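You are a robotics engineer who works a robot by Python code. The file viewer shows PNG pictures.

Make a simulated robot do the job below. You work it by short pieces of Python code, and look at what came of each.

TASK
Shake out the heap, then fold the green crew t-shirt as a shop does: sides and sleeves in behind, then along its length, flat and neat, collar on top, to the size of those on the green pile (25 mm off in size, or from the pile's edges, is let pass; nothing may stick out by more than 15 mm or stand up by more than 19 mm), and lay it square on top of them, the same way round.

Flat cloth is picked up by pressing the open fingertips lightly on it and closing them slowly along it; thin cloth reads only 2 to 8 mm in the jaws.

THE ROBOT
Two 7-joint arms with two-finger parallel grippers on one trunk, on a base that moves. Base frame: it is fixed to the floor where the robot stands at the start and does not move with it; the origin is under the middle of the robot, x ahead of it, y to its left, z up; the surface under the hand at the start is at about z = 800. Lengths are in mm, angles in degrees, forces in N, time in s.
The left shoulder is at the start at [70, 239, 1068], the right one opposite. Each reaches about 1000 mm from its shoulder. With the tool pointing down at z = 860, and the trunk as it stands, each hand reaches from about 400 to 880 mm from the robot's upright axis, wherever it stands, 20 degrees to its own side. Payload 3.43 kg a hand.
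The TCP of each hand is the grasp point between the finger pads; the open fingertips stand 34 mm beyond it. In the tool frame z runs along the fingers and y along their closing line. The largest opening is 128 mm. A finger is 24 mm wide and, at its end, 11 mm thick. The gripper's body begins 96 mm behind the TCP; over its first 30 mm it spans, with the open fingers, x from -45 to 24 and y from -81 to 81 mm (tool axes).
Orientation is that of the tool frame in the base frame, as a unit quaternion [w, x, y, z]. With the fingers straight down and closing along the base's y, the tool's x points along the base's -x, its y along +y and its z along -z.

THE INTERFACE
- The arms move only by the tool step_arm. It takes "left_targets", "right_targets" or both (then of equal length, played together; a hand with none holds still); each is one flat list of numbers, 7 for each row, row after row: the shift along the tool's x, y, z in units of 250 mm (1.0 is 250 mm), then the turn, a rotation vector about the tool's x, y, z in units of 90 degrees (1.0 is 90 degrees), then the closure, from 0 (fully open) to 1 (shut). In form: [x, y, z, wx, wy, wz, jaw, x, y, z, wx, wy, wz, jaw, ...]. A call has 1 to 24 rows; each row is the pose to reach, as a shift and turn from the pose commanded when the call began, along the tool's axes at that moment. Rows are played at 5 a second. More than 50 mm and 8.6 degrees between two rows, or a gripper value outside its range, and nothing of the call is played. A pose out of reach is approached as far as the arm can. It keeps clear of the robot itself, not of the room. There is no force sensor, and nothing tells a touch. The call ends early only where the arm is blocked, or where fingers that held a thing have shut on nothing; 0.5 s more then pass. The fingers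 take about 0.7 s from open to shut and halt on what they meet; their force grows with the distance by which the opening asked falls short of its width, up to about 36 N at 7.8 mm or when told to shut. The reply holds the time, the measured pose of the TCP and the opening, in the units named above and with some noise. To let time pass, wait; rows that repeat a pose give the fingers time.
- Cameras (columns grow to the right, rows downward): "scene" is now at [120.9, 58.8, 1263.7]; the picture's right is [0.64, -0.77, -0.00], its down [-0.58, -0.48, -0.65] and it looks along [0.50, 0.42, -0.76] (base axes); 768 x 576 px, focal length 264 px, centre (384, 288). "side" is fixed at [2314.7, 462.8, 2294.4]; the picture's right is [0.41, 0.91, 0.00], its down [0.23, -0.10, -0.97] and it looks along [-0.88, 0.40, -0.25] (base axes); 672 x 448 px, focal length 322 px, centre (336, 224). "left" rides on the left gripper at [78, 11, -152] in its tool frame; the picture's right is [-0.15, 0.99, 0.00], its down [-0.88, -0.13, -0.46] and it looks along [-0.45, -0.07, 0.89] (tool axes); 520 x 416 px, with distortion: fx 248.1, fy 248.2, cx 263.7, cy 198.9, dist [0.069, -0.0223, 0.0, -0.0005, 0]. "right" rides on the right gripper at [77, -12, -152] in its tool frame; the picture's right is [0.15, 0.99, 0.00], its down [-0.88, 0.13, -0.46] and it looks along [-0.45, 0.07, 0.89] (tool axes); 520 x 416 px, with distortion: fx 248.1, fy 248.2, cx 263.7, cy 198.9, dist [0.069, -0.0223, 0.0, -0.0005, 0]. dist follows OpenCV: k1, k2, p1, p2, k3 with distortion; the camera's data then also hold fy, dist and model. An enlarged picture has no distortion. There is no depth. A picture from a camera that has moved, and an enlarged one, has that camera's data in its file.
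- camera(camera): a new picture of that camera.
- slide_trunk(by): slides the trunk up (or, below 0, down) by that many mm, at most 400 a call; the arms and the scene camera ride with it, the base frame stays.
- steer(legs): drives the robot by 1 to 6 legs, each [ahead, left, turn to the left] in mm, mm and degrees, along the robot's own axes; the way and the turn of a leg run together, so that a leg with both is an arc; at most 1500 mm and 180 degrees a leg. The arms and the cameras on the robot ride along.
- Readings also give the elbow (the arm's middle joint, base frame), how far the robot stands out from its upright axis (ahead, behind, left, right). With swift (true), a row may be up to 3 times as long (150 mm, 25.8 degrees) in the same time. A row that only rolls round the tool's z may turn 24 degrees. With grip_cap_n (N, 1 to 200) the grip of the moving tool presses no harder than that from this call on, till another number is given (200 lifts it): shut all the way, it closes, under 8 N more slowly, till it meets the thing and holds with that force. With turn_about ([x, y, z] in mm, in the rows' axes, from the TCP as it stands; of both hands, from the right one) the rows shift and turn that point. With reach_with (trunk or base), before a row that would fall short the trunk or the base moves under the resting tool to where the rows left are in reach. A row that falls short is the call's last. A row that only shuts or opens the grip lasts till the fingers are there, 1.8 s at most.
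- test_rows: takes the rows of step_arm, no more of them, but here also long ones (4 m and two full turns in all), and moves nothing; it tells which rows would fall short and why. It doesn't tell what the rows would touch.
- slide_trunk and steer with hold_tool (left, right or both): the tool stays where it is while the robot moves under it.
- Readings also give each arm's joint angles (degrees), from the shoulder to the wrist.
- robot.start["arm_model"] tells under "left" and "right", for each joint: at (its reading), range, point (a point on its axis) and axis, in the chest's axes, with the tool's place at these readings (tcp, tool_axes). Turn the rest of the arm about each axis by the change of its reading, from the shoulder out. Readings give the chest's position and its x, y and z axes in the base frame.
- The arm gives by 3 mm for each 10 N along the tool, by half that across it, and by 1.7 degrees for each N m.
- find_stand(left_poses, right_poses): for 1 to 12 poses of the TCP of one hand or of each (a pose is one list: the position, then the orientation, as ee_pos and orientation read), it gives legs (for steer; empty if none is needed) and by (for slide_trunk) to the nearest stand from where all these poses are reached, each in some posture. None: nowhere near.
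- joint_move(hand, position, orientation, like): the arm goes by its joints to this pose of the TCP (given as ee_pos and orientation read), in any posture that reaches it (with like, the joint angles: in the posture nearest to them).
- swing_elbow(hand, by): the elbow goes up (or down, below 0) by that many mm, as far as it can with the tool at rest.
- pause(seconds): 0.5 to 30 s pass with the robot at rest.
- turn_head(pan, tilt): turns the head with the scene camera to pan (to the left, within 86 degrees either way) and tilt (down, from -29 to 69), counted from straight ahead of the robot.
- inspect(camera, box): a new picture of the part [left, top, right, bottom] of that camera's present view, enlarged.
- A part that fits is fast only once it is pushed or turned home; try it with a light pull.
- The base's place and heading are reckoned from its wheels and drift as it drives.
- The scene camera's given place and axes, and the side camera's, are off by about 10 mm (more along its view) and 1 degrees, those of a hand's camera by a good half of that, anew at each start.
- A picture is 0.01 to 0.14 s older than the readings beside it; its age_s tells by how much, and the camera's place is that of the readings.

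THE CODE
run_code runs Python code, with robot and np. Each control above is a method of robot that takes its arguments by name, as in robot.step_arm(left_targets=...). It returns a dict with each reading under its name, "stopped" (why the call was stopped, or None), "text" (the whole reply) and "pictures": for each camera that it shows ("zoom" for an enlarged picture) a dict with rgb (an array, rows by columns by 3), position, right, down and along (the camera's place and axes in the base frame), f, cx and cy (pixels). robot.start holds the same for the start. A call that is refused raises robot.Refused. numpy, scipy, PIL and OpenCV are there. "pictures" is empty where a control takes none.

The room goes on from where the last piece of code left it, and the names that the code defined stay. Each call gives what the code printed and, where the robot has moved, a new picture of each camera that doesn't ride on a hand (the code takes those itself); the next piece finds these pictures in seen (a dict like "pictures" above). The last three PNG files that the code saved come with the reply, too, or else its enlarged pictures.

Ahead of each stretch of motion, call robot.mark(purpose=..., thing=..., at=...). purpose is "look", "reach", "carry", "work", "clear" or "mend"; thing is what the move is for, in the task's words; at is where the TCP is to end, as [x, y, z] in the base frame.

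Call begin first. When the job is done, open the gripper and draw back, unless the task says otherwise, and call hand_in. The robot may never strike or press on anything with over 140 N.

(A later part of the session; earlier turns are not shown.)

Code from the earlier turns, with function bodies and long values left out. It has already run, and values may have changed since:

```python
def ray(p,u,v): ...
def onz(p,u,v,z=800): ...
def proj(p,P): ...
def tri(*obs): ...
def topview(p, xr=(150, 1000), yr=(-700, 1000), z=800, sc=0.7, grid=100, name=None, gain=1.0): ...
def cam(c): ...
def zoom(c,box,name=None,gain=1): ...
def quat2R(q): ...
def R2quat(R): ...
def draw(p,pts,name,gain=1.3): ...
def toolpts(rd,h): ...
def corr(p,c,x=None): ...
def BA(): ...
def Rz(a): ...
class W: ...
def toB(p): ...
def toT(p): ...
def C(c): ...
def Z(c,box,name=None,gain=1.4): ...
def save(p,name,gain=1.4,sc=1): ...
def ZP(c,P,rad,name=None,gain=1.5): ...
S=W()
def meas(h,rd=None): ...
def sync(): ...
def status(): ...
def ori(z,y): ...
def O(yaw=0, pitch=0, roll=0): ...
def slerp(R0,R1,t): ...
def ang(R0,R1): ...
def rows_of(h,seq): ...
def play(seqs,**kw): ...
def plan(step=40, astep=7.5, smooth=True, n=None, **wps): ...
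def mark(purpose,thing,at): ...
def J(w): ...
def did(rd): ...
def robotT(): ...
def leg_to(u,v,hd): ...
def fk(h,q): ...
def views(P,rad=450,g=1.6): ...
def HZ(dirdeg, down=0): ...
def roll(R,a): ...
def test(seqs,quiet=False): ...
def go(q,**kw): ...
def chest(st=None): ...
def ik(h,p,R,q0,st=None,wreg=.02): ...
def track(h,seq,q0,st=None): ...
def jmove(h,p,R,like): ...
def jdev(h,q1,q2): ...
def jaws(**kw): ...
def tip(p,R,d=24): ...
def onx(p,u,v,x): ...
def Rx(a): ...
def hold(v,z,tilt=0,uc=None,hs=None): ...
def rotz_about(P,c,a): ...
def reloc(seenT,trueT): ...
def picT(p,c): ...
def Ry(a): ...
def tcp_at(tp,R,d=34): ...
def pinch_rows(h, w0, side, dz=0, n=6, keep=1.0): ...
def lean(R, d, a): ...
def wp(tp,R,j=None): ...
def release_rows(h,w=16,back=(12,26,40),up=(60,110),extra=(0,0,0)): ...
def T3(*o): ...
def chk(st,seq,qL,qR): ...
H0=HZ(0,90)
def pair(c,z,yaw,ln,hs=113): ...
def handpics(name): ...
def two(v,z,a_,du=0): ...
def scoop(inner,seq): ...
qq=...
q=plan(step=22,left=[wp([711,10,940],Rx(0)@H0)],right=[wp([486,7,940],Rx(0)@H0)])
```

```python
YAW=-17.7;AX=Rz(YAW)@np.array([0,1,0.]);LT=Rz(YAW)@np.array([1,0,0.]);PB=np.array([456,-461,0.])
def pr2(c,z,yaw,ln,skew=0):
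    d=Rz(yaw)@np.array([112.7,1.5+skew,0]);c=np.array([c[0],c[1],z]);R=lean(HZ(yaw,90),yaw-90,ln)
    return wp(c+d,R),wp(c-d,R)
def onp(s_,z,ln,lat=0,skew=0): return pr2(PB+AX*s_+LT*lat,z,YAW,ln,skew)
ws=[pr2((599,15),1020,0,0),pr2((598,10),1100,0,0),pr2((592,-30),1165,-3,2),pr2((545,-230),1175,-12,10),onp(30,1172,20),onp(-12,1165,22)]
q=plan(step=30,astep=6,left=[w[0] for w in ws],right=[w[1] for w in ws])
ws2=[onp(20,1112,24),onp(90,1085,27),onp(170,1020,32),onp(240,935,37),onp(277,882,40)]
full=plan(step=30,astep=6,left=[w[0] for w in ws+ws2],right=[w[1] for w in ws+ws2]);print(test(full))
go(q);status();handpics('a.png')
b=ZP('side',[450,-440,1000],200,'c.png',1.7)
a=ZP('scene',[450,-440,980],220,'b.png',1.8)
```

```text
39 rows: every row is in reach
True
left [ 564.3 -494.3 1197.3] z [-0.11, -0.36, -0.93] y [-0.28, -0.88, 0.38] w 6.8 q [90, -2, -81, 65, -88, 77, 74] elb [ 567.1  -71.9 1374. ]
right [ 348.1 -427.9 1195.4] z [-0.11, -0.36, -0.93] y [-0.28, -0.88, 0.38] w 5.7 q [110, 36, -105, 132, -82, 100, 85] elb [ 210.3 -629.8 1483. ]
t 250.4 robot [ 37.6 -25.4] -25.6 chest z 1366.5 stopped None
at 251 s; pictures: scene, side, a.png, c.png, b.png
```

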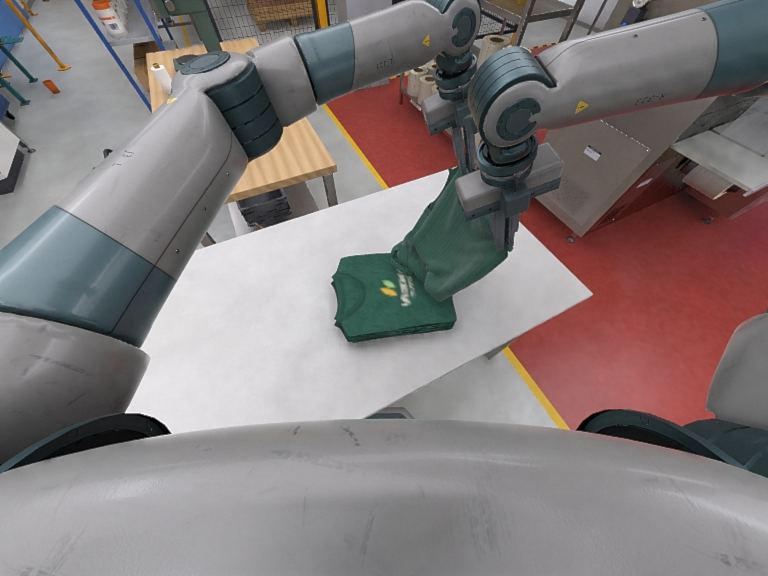

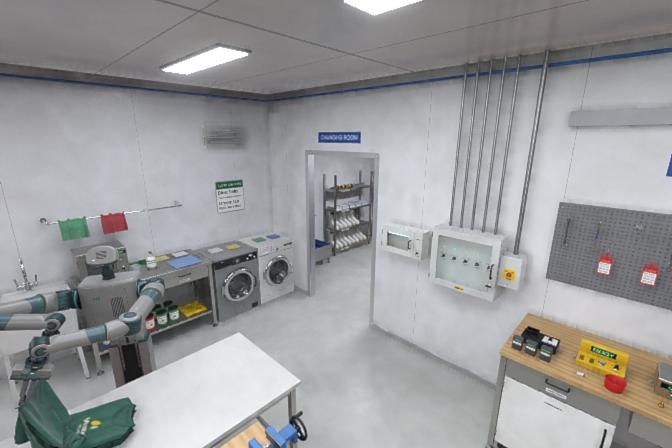

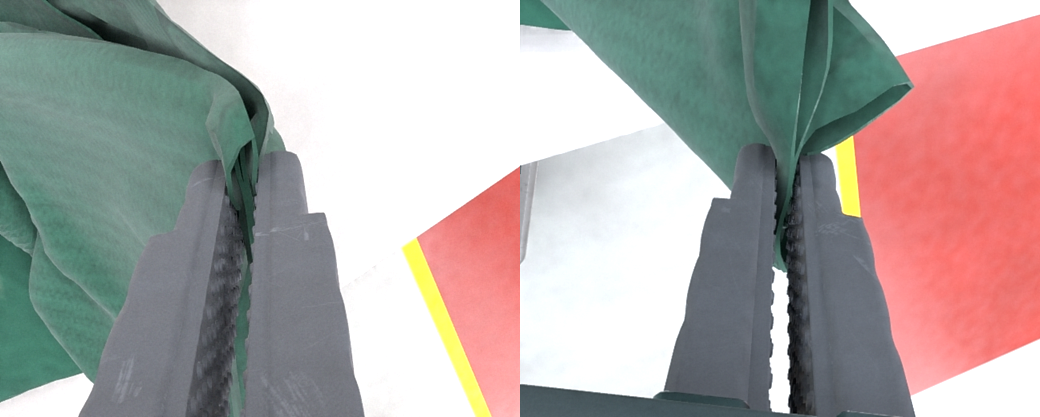

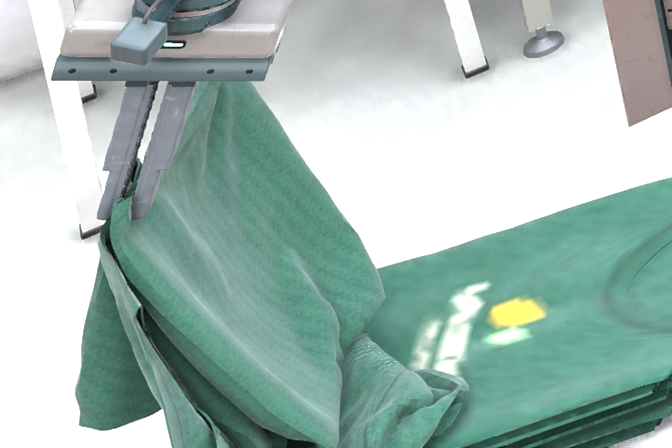

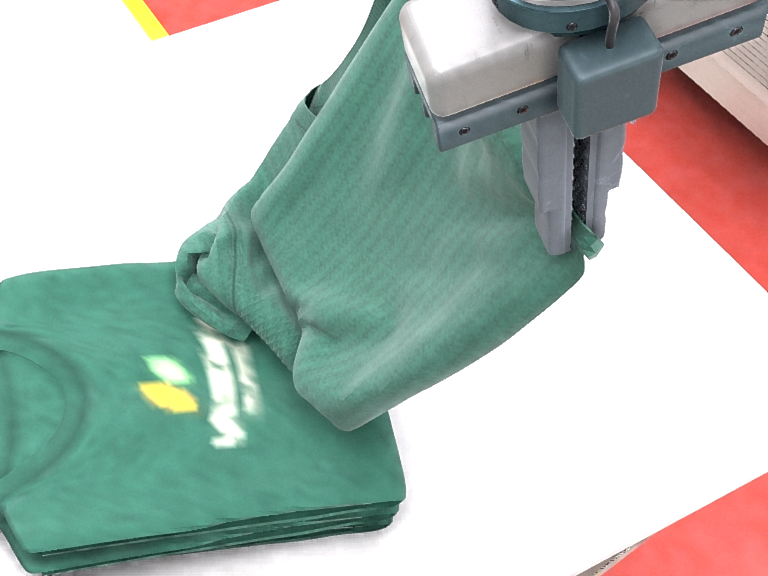

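```python
ws=[onp(20,1260,20),onp(100,1340,15),pr2((560,-200),1365,-10,10),pr2((590,-60),1365,-4,5)]
q=plan(step=32,astep=6,left=[w[0] for w in ws],right=[w[1] for w in ws])
mark('mend','green crew t-shirt (near shoulder slipped out)',ws[-1][0][0])
go(q);status()
b=ZP('side',[590,-60,1100],300,'c.png',1.7)
a=ZP('scene',[590,-60,1080],300,'b.png',1.8)
```

```text
left [ 703.4  -61.9 1399.3] z [-0.01, -0.09, -1.0] y [-0.07, -0.99, 0.09] w 6.8 q [117, 41, -90, 88, -68, 103, 72] elb [ 590.9  259.3 1522. ]
right [ 478.   -49.4 1397.1] z [-0.01, -0.09, -1.0] y [-0.07, -0.99, 0.09] w 5.7 q [126, -8, -86, 88, -56, 95, 76] elb [ 342.7 -339.3 1615. ]
t 256.4 robot [ 37.6 -25.4] -25.6 chest z 1366.6 stopped None
at 257 s; pictures: scene, side, c.png, b.png
```

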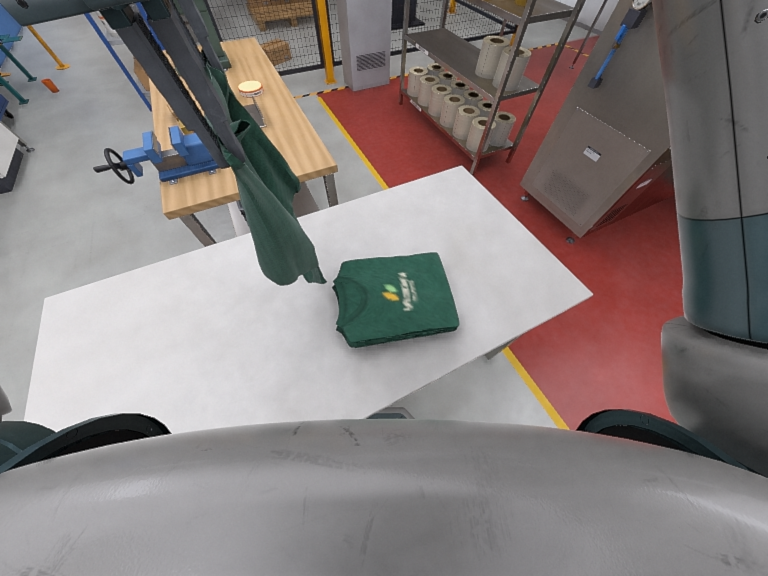

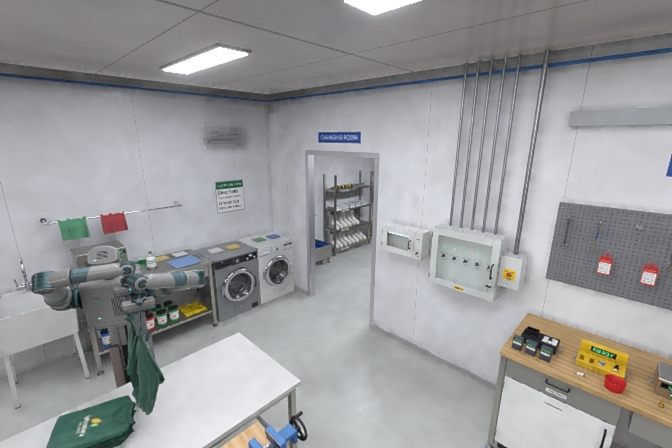

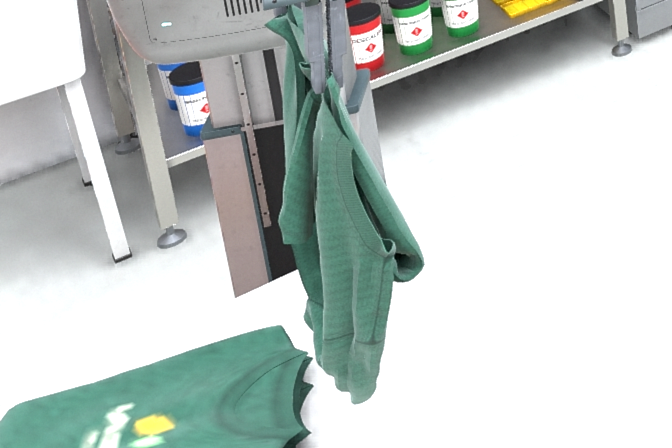

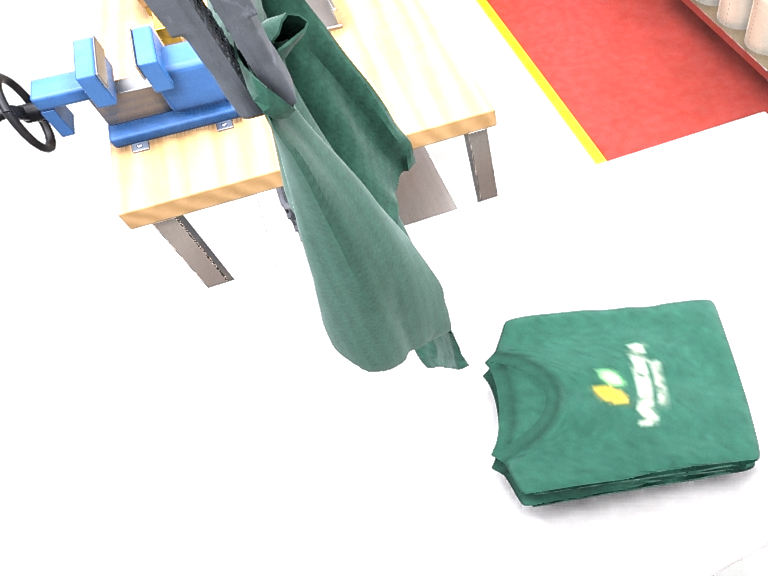

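```python
zp=ZP('scene',[500,-300,850],240,'a.png',1.6)
topview(zp,xr=(250,750),yr=(-560,-50),z=850,sc=1.6,name='b.png',gain=1.5,grid=50)
sc=C('scene');print('table corners',onz(sc,462,166,800),onz(sc,592,295,800),onz(sc,45,297,800))
b=ZP('side',[620,-60,1050],120,'c.png',1.8)
```

```text
table corners [ 978.9 -895.   800. ] [ 229.8 -895.2  800. ] [978.7 695.5 800. ]
at 259 s; pictures: a.png, b.png, c.png
```

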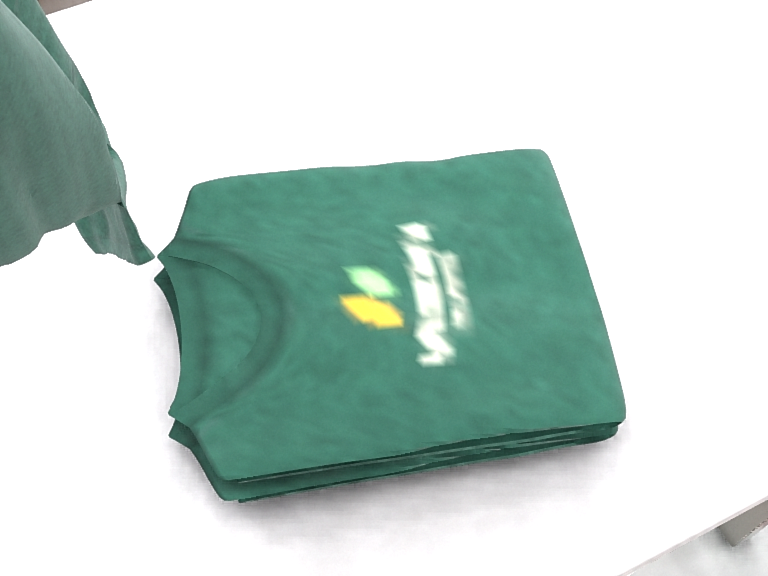

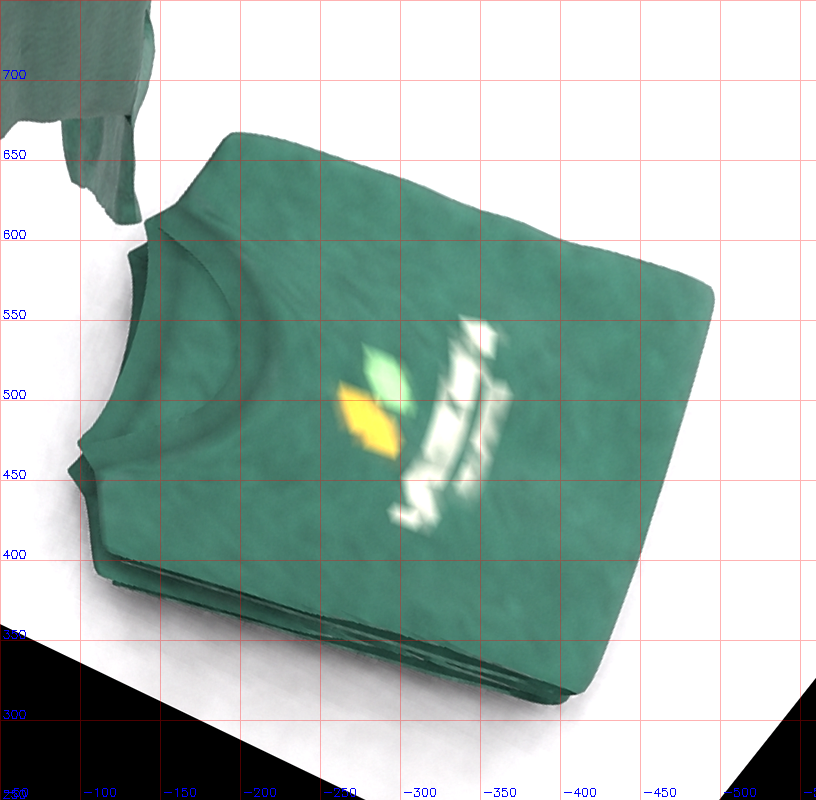

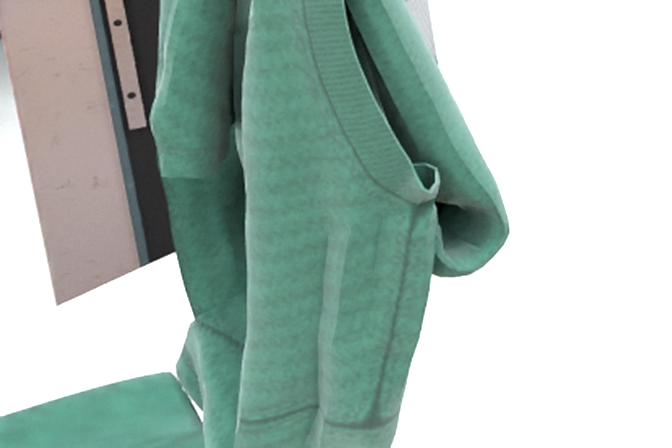

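```python
mark('mend','green crew t-shirt (take it by the shoulders again)',[540,180,1270])
did(robot.steer(legs=[leg_to(-20,270,0)]));status()
jaws(right=40)
pR,RR=S.cmd['right'];pL,RL=S.cmd['left']
q=plan(step=38,astep=8,
  left=[(pL+[0,0,30],None,None),([600,450,1520],HZ(-25,84),None),([585,350,1600],HZ(-70,80),None),([570,300,1620],roll(HZ(-70,74),40),None)],
  right=[(pR+[-15,-50,45],None,J(40)),([440,200,1420],HZ(45,65),J(50)),([460,70,1340],HZ(60,35),J(55)),([490,20,1300],HZ(70,10),J(60))])
print([round(np.linalg.norm(a_[0]-b_[0])) for a_,b_ in zip(q['left'],q['right'])])
go(q);status()
```

```text
left [ 590.9  529.6 1398.6] z [0.03, -0.09, -1.0] y [0.38, -0.92, 0.09] w 6.8 q [117, 41, -90, 88, -68, 103, 72] elb [ 347.4  767.5 1521. ]
right [ 383.1  440.5 1396.9] z [0.03, -0.08, -1.0] y [0.38, -0.92, 0.09] w 5.7 q [126, -8, -86, 88, -56, 95, 76] elb [ 389.3  120.7 1615. ]
t 261.6 robot [-21.3 258.6] 1.2 chest z 1366.6 stopped None
[244, 258, 265, 270, 277, 287, 299, 312, 324, 337, 352, 369, 386, 400, 408, 414, 420, 426, 433]
left [ 569.6  298.1 1619.7] z [0.1, -0.26, -0.96] y [-0.93, 0.32, -0.18] w 6.8 q [132, 12, -86, 56, -55, 106, -54] elb [ 356.6  568.5 1656. ]
right [ 490.    19.8 1299.4] z [0.33, 0.93, -0.17] y [0.94, -0.34, 0.0] w 58.5 q [62, 84, -64, 125, -24, 30, -73] elb [ 132.3 -395.6 1344. ]
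t 268.9 robot [-21.4 258.7] 1.3 chest z 1366.3 stopped None
at 269 s; pictures: scene, side
```

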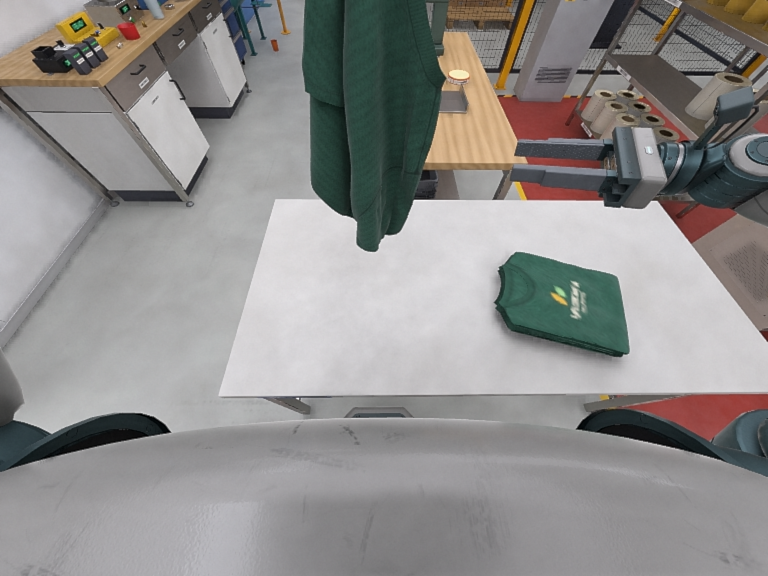

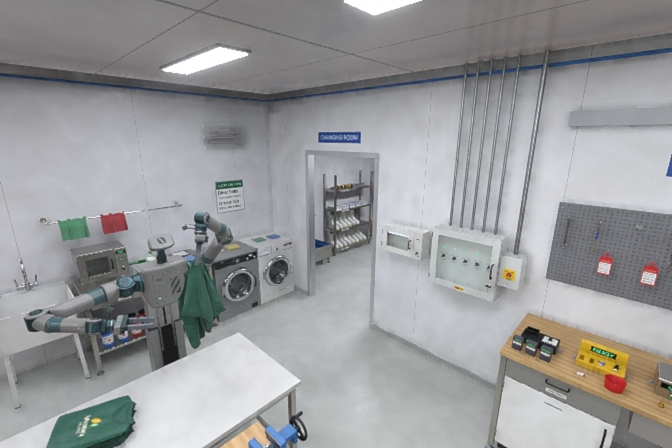

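```python
sc=C('scene');cs=[onz(sc,219,397,800),onz(sc,275,199,800)];print(cs,onz(sc,658,201,800))
a=ZP('scene',[560,200,1300],150,'a.png',2.3);b=ZP('side',[560,250,1330],190,'b.png',2.0)
r_=ZP('right',[560,200,1290],150,None);save(r_,'c.png',1.9,1.7)
```

```text
[array([211.2, 686.5, 800. ]), array([969.4, 704.1, 800. ])] [ 988.9 -886.3  800. ]
at 271 s; pictures: a.png, b.png, c.png
```

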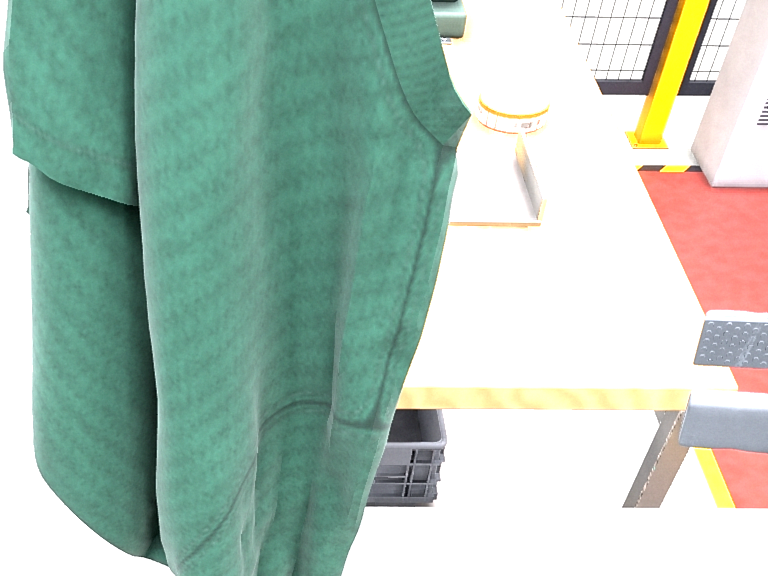

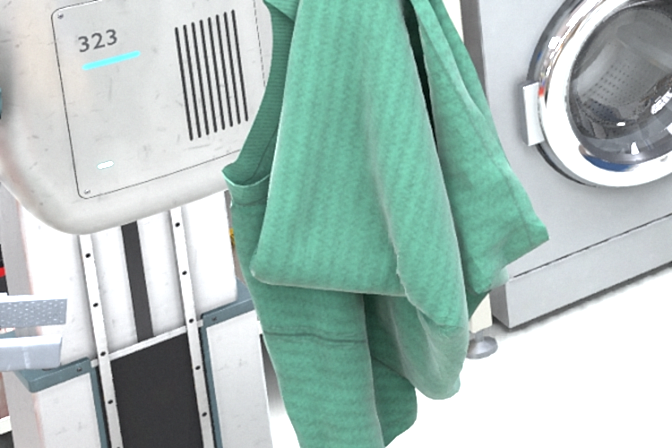

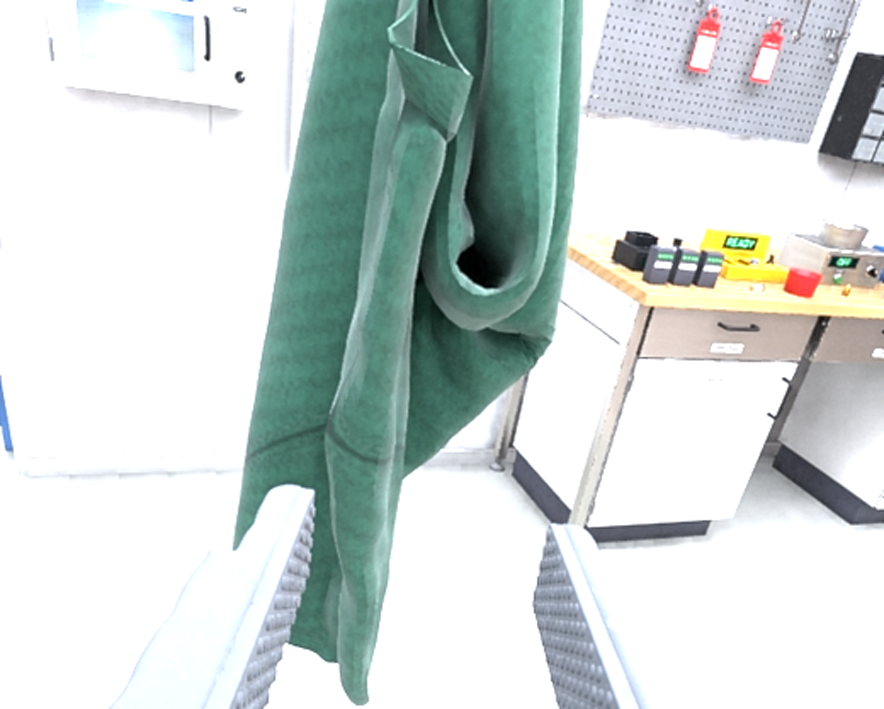

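```python
reloc([(211.2,686.5),(969.4,704.1),(988.9,-886.3)],[(222,688),(977,690),(978,-895)])
a=ZP('scene',[560,200,1270],70,'a.png',2.3)
r_=ZP('right',[560,190,1270],70,None);save(r_,'c.png',1.9,1.5)
status()
```

```text
reloc 0.77 [-2.5  7.1] res [[1.2, 1.8], [-2.1, -3.7], [0.8, 1.9]]
left [ 573.9  293.1 1619.7] z [0.09, -0.26, -0.96] y [-0.93, 0.33, -0.18] w 6.8 q [132, 12, -86, 56, -55, 106, -54] elb [ 364.5  566.3 1656. ]
right [ 490.6   15.8 1299.4] z [0.35, 0.92, -0.17] y [0.94, -0.35, 0.0] w 58.5 q [62, 84, -64, 125, -24, 30, -73] elb [ 127.3 -394.7 1344. ]
t 268.9 robot [-17.6 261.6] 0.5 chest z 1366.3 stopped None
at 271 s; pictures: a.png, c.png
```

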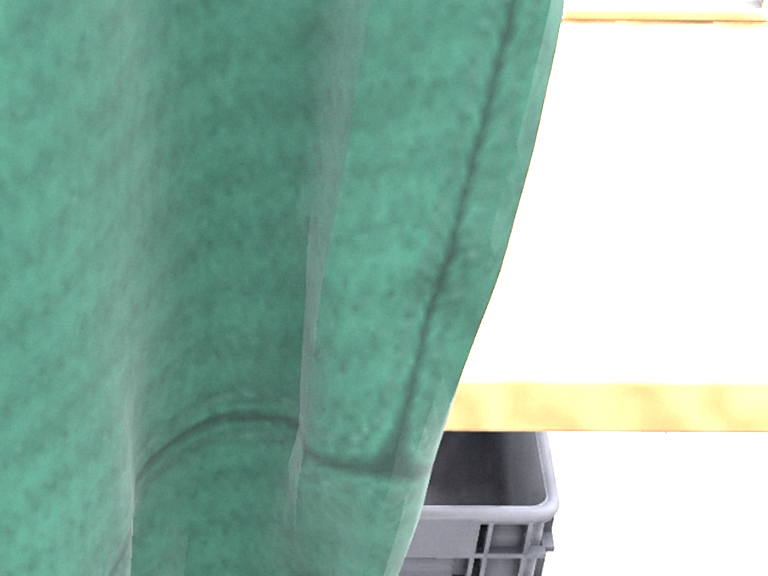

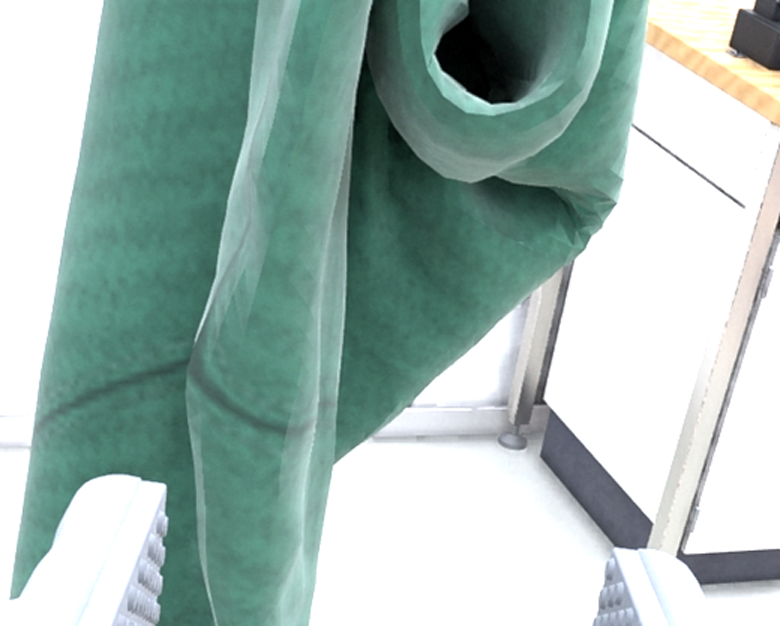

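```python
k=1/1.5;pr_,Rr=meas('right')
for n,pa,pb in [('T',(393,468),(200,380)),('crest',(427,476),(280,428)),('kink',(430,320),(238,255)),('arm',(138,487),(45,418)),('valley',(240,415),(175,368))]:
    X,r=tri((a,*pa),(r_,pb[0]*k,pb[1]*k));print(n,X,r,'tool',Rr.T@(X-pr_))
```

```text
T [ 519.4  198.7 1250.6] [0.5, 0.5] tool [-17.4 -37.3 187. ]
crest [ 534.6  188.5 1240.8] [2.4, 2.4] tool [-27.8 -19.5 184.5]
kink [ 524.8  193.5 1283.3] [1.9, 1.9] tool [ 14.4 -30.4 178.6]
arm [ 504.6  254.2 1231.8] [20.8, 20.8] tool [-28.  -70.7 236.2]
valley [ 527.6  233.1 1246.4] [10.9, 10.9] tool [-15.5 -41.7 222.3]
at 271 s; pictures: none, as the robot has not moved
```

```python
Rg=HZ(58,10);tg=tcp_at([538,215,1256],Rg)
mark('reach','green crew t-shirt (shoulder)',tg)
q=plan(step=35,right=[(tg-Rg[:,2]*65,Rg,J(48))])['right']
q+=[(tg-Rg[:,2]*d,Rg,J(48)) for d in (40,20,8,0)]
go({'right':q});status()
r_=Z('right',[140,90,380,282],None);save(r_,'c.png',1.7,1.6)
a=ZP('scene',tg,80,'a.png',2.3)
```

```text
left [ 574.   293.6 1619.3] z [0.09, -0.26, -0.96] y [-0.93, 0.33, -0.18] w 6.8 q [132, 12, -85, 56, -55, 107, -54] elb [ 364.1  565.4 1654. ]
right [ 520.4  186.  1262. ] z [0.52, 0.84, -0.17] y [0.85, -0.53, -0.0] w 47.9 q [56, 58, -61, 138, -139, 27, 37] elb [ 272.8 -319.1 1238. ]
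t 273.8 robot [-17.6 261.6] 0.5 chest z 1364.6 stopped None
at 274 s; pictures: scene, side, c.png, a.png
```

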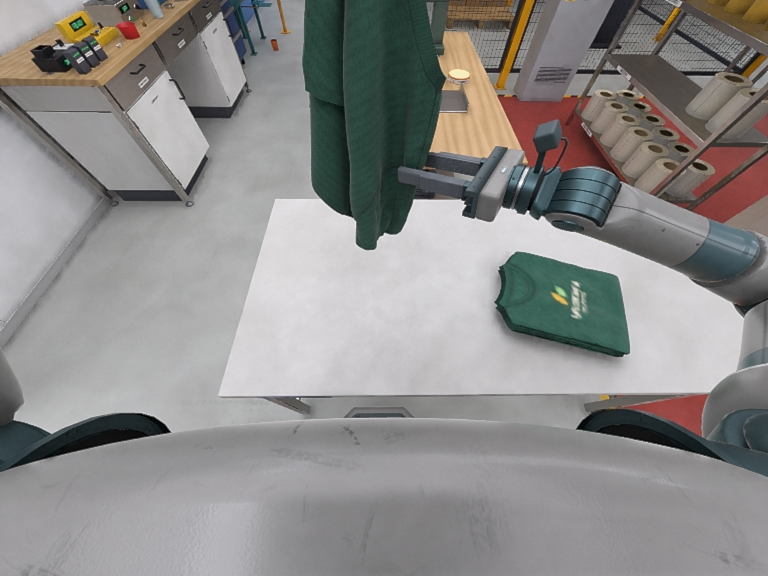

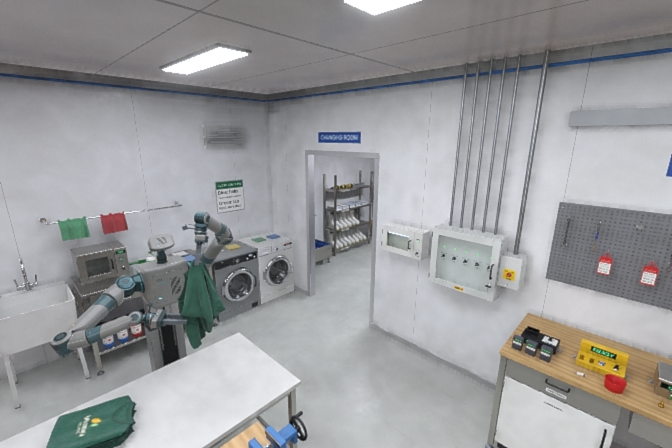

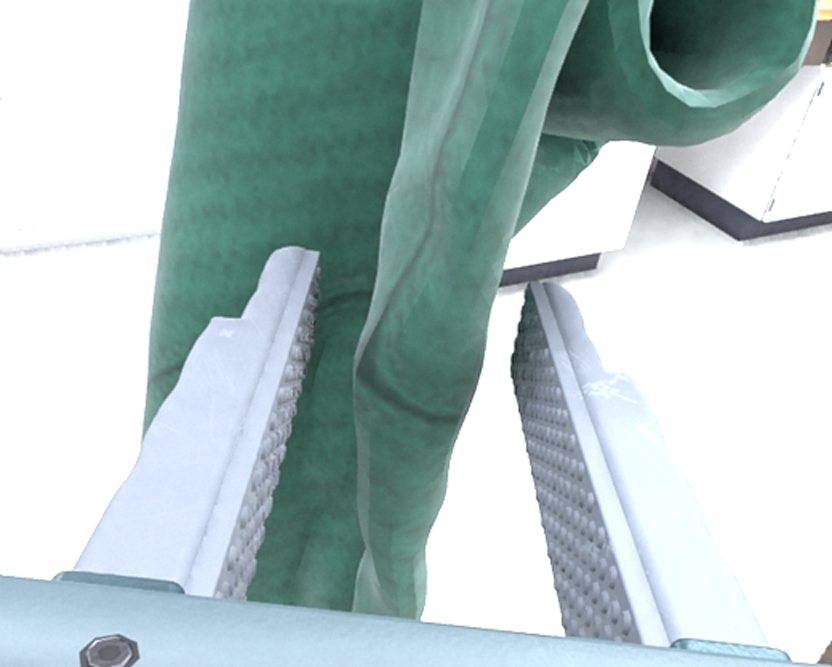

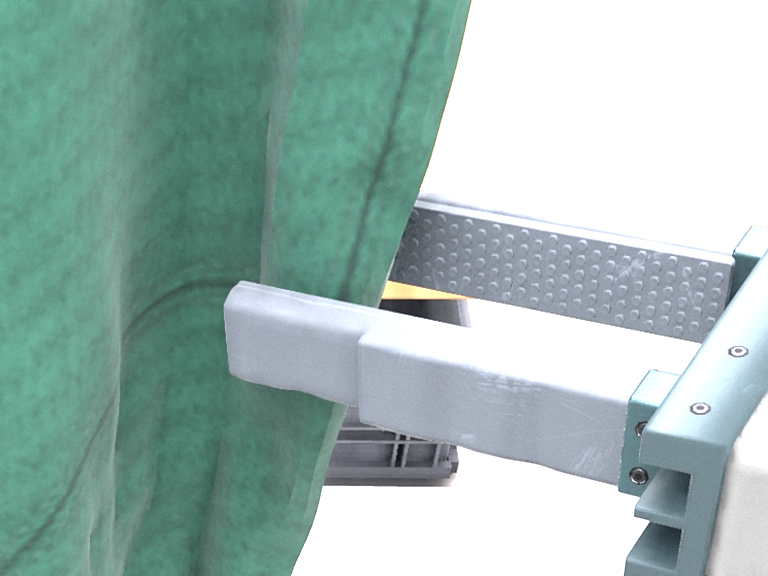

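```python
status()
p=C('right'); save(p,'a.png',1.3,1.5)
p=C('scene'); save(p,'b.png',1.3,1.3)
p=C('side'); save(p,'c.png',1.3,1.3)
```

```text
left [ 574.   293.6 1619.3] z [0.09, -0.26, -0.96] y [-0.93, 0.33, -0.18] w 6.8 q [132, 12, -85, 56, -55, 107, -54] elb [ 364.1  565.4 1654. ]
right [ 520.4  186.  1262. ] z [0.52, 0.84, -0.17] y [0.85, -0.53, -0.0] w 47.9 q [56, 58, -61, 138, -139, 27, 37] elb [ 272.8 -319.1 1238. ]
t 273.8 robot [-17.6 261.6] 0.5 chest z 1364.6 stopped None
at 274 s; pictures: a.png, b.png, c.png
```

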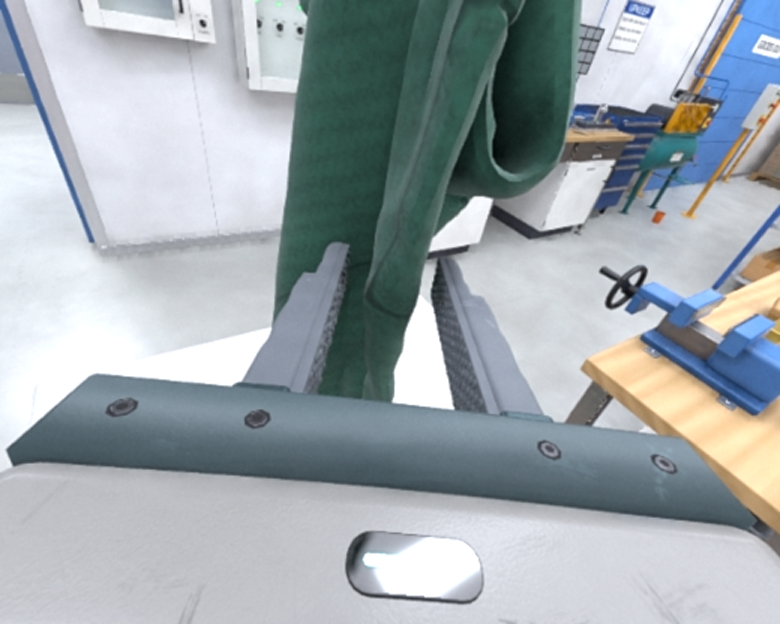

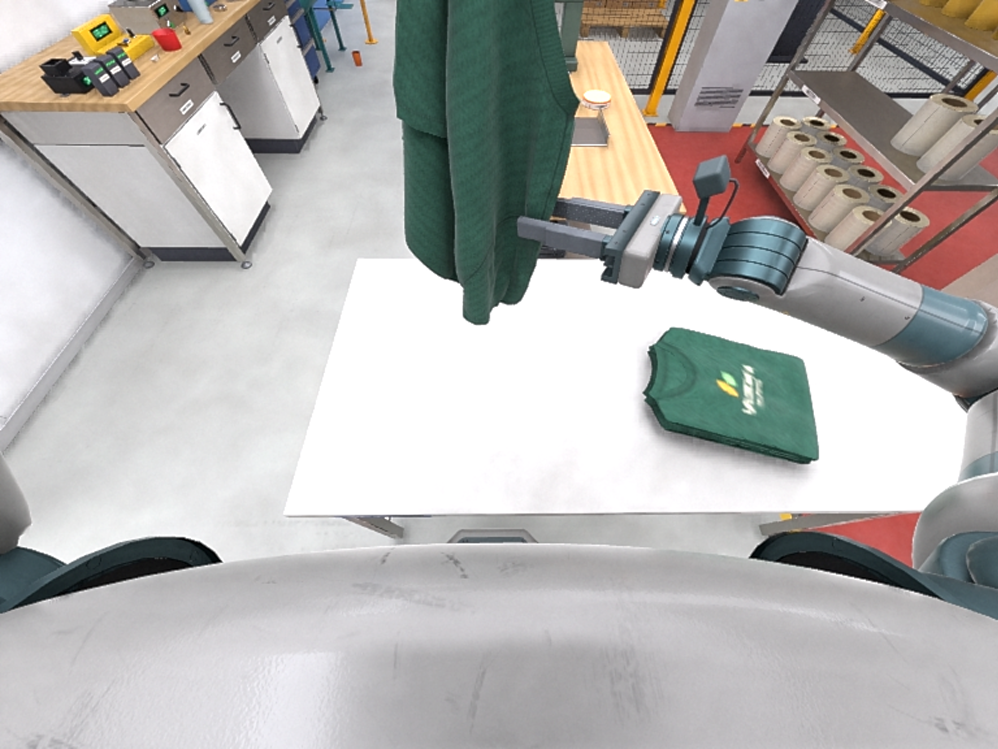

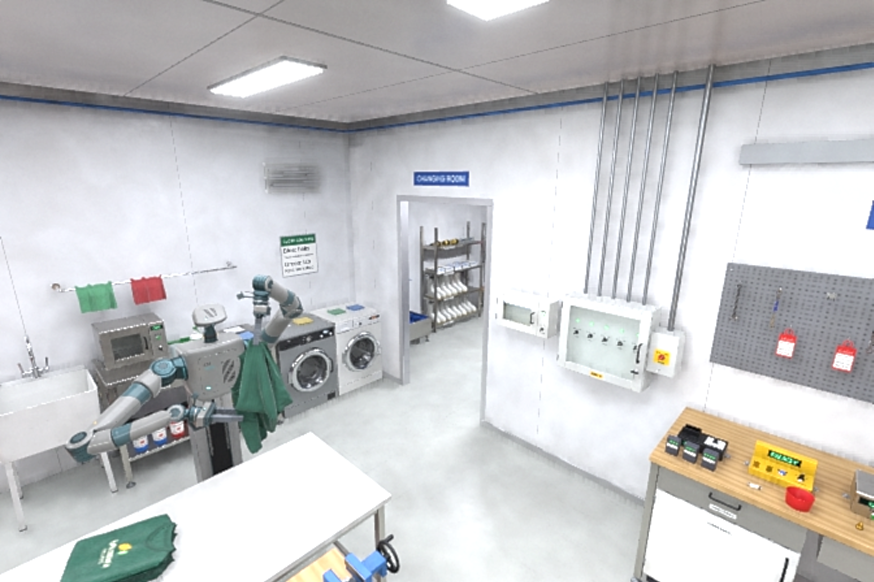

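```python
mark('reach',"green crew t-shirt's shoulder",S.cmd['right'][0])
p,R=S.cmd['right']
play({'right':[(p+R[:,2]*3,R,J(24)),(p+R[:,2]*3,R,1.0)]})
status()
p=C('right'); save(p,'a.png',1.4,1.5)
p=C('left'); save(p,'b.png',1.4,1.5)
Z('side',[150,200,260,360],'c.png',1.4)
```

```text
left [ 573.9  293.5 1619.3] z [0.09, -0.26, -0.96] y [-0.93, 0.33, -0.18] w 6.8 q [132, 12, -85, 56, -55, 107, -54] elb [ 364.1  565.4 1654. ]
right [ 521.9  188.4 1261.3] z [0.52, 0.84, -0.17] y [0.85, -0.53, -0.0] w 2.7 q [57, 57, -61, 138, -139, 28, 37] elb [ 275.8 -317.1 1238. ]
t 275.2 robot [-17.6 261.6] 0.5 chest z 1364.6 stopped None
at 276 s; pictures: scene, side, a.png, b.png, c.png
```

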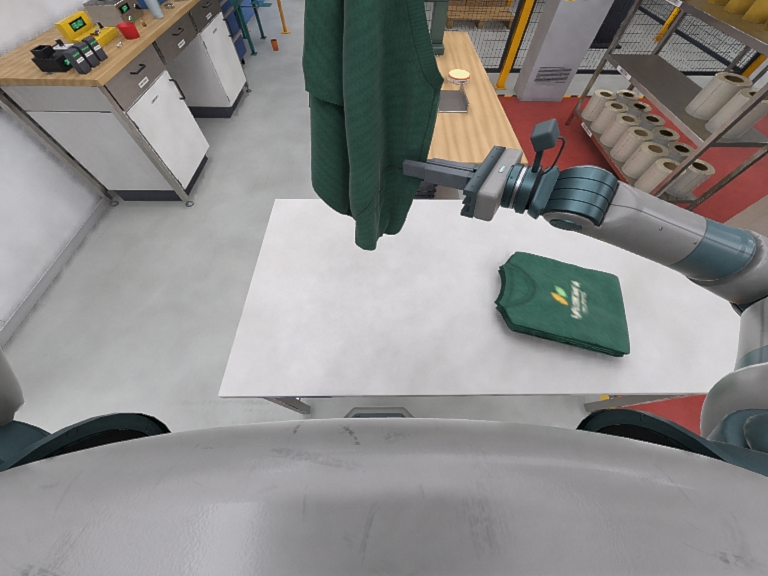

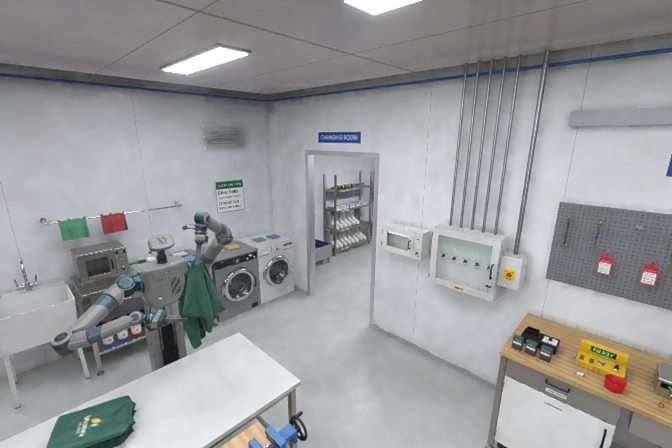

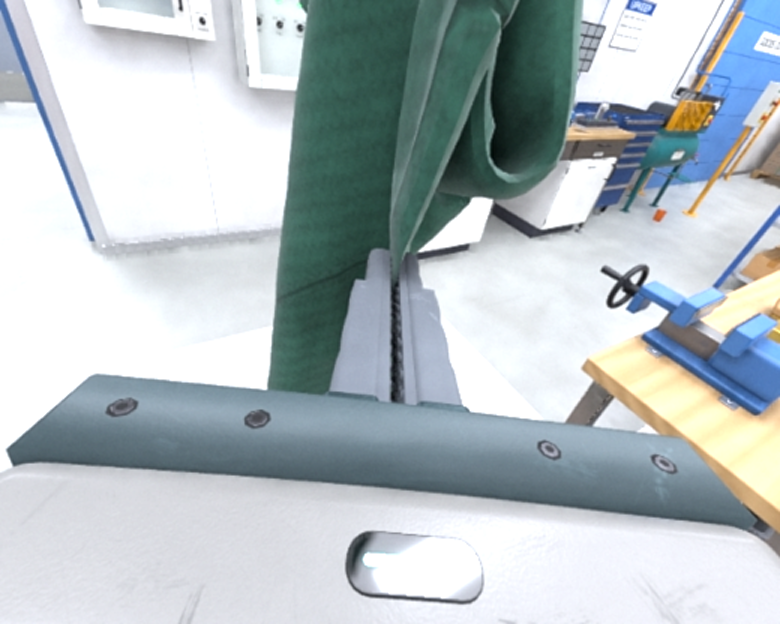

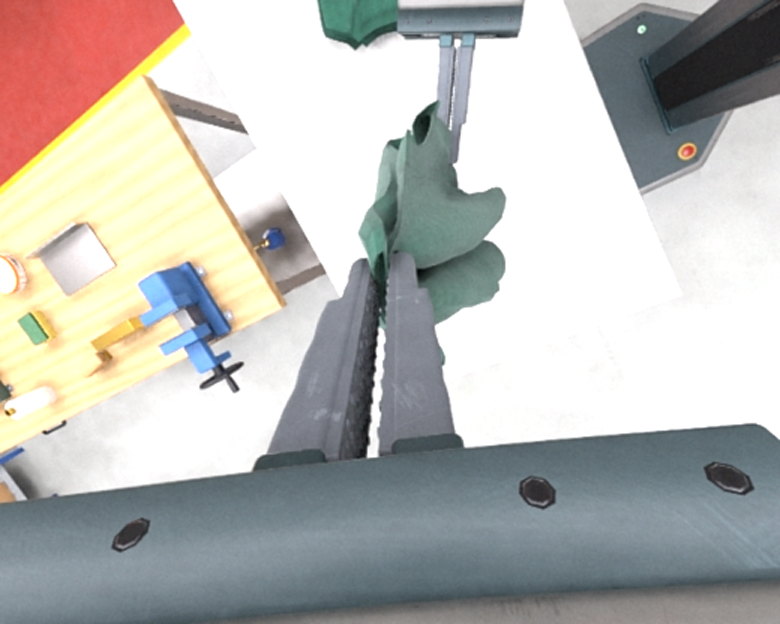

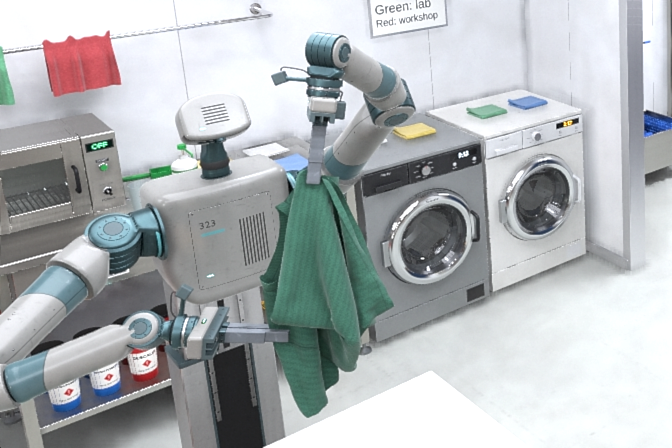

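```python
def w24(tp,R,j=None): return (np.array(tp,float)-R[:,2]*24,R,j)
RR1=HZ(62,40);RR2=roll(HZ(70,68),-20);RR3=roll(HZ(70,72),-35)
RL1=HZ(-80,58);RL2=HZ(-75,32);RL3=HZ(-75,10)
q1=plan(38,7,left=[w24((580,395,1530),RL1),w24((580,410,1390),RL2)],right=[w24((565,105,1440),RR1),w24((590,200,1595),RR2)])
for i in range(len(q1['left'])):
    a=tip(*q1['left'][i][:2]);b=tip(*q1['right'][i][:2]);print(a.round(),b.round(),round(np.linalg.norm(a-b)))
test(q1)
qL=np.array([132,12,-85,56,-55,107,-54.]);qR=np.array([57,57,-61,138,-139,28,37.])
for i in range(0,len(q1['left'])):
    qL,e,m=ik('left',*q1['left'][i][:2],qL);qR,e2,m2=ik('right',*q1['right'][i][:2],qR)
    print(qL.round(),round(e),round(m),qR.round(),round(e2),round(m2))
```

```text
[ 577.  306. 1586.] [ 540.  193. 1287.] 322
[ 577.  323. 1575.] [ 545.  176. 1316.] 299
[ 578.  340. 1564.] [ 550.  159. 1346.] 285
[ 578.  358. 1553.] [ 555.  142. 1376.] 280
[ 579.  375. 1542.] [ 559.  125. 1406.] 286
[ 580.  389. 1529.] [ 564.  115. 1435.] 291
[ 580.  396. 1509.] [ 568.  120. 1462.] 280
[ 580.  399. 1485.] [ 573.  136. 1489.] 264
[ 580.  402. 1461.] [ 577.  152. 1515.] 256
[ 580.  404. 1437.] [ 581.  168. 1542.] 258
[ 580.  407. 1414.] [ 585.  184. 1568.] 271
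[ 580.  410. 1390.] [ 590.  200. 1595.] 294
12 rows: every row is in reach
[ 139.   16. -102.   61.  -41.   97.  -55.] 0 18 [  64.   58.  -59.  136. -121.   34.   27.] 0 8
[ 139.   20. -105.   65.  -38.   94.  -52.] 0 21 [  71.   59.  -59.  134. -106.   39.   20.] 0 10
[ 138.   24. -104.   69.  -39.   91.  -47.] 0 24 [ 78.  59. -58. 130. -94.  47.  14.] 0 14
[ 136.   28. -102.   73.  -39.   89.  -41.] 0 26 [ 84.  58. -56. 125. -85.  55.   9.] 0 19
[ 135.   32. -101.   76.  -40.   87.  -36.] 0 28 [ 90.  56. -56. 119. -78.  64.   6.] 0 25
[132.  36. -99.  80. -42.  85. -31.] 0 30 [ 96.  54. -58. 113. -73.  71.   4.] 0 31
[129.  41. -96.  85. -44.  80. -29.] 0 35 [104.  50. -62. 106. -69.  77.  -1.] 0 38
[125.  45. -93.  91. -46.  75. -28.] 0 40 [112.  45. -69.  99. -65.  81.  -7.] 0 34
[120.  49. -90.  96. -47.  69. -27.] 0 46 [120.  40. -77.  91. -60.  83. -14.] 0 32
[116.  52. -88. 100. -49.  64. -27.] 0 44 [127.  34. -86.  83. -54.  86. -22.] 0 29
[111.  56. -87. 104. -50.  58. -28.] 0 40 [134.  27. -94.  73. -48.  90. -31.] 0 25
[106.  59. -85. 108. -50.  52. -30.] 0 36 [ 139.   19. -102.   61.  -42.   95.  -42.] 0 20
at 276 s; pictures: scene, side
```

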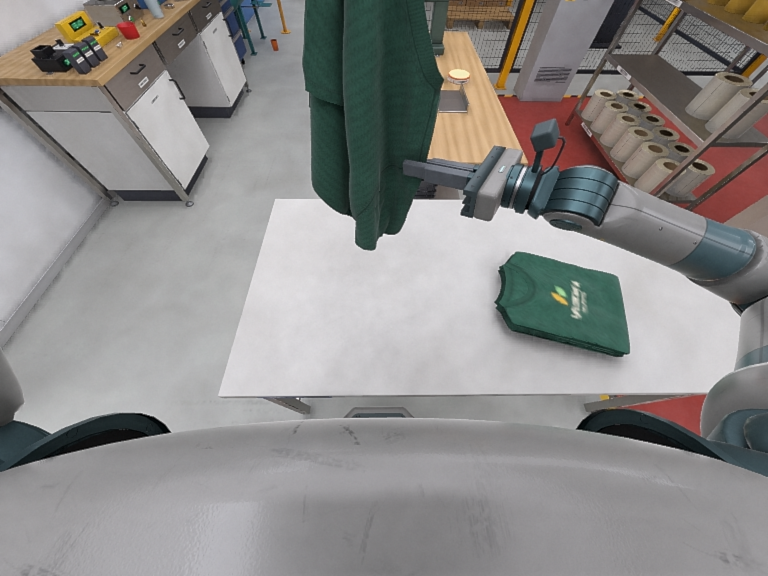

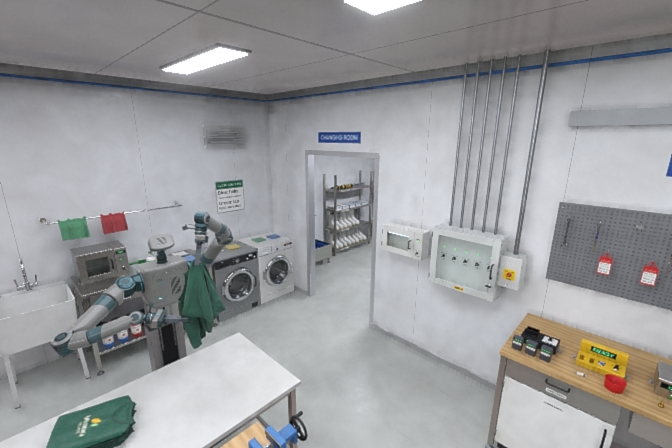

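```python
mark('mend',"green crew t-shirt",(590,215,1635))
q1=plan(38,7,left=[w24((580,395,1530),RL1),w24((580,400,1400),RL2),w24((582,350,1330),HZ(-75,20))],right=[w24((565,105,1440),RR1),w24((590,195,1590),RR2),w24((595,212,1612),RR3)])
if go(q1):
    jaws(left=46)
    q=plan(35,7,left=[w24((565,410,1340),HZ(-75,18),J(46)),w24((552,455,1270),HZ(-75,10),J(46))])
    go(q)
status()
p=C('left'); save(p,'a.png',1.4,1.5)
ZP('scene',(595,230,1250),420,'b.png',1.5)
ZP('side',(595,230,1250),520,'c.png',1.5)
```

```text
left [ 546.   476.1 1274.1] z [0.26, -0.95, -0.18] y [-0.97, -0.26, -0.0] w 46.0 q [67, 71, -70, 115, -28, 34, -72] elb [ 210.4  902.1 1313. ]
right [ 592.8  204.2 1634.5] z [0.11, 0.29, -0.95] y [0.96, 0.23, 0.18] w 2.7 q [131, 14, -82, 53, -58, 109, -52] elb [ 368.6  -47.  1649. ]
t 283.6 robot [-17.6 261.6] 0.5 chest z 1366.9 stopped None
at 284 s; pictures: scene, side, a.png, b.png, c.png
```

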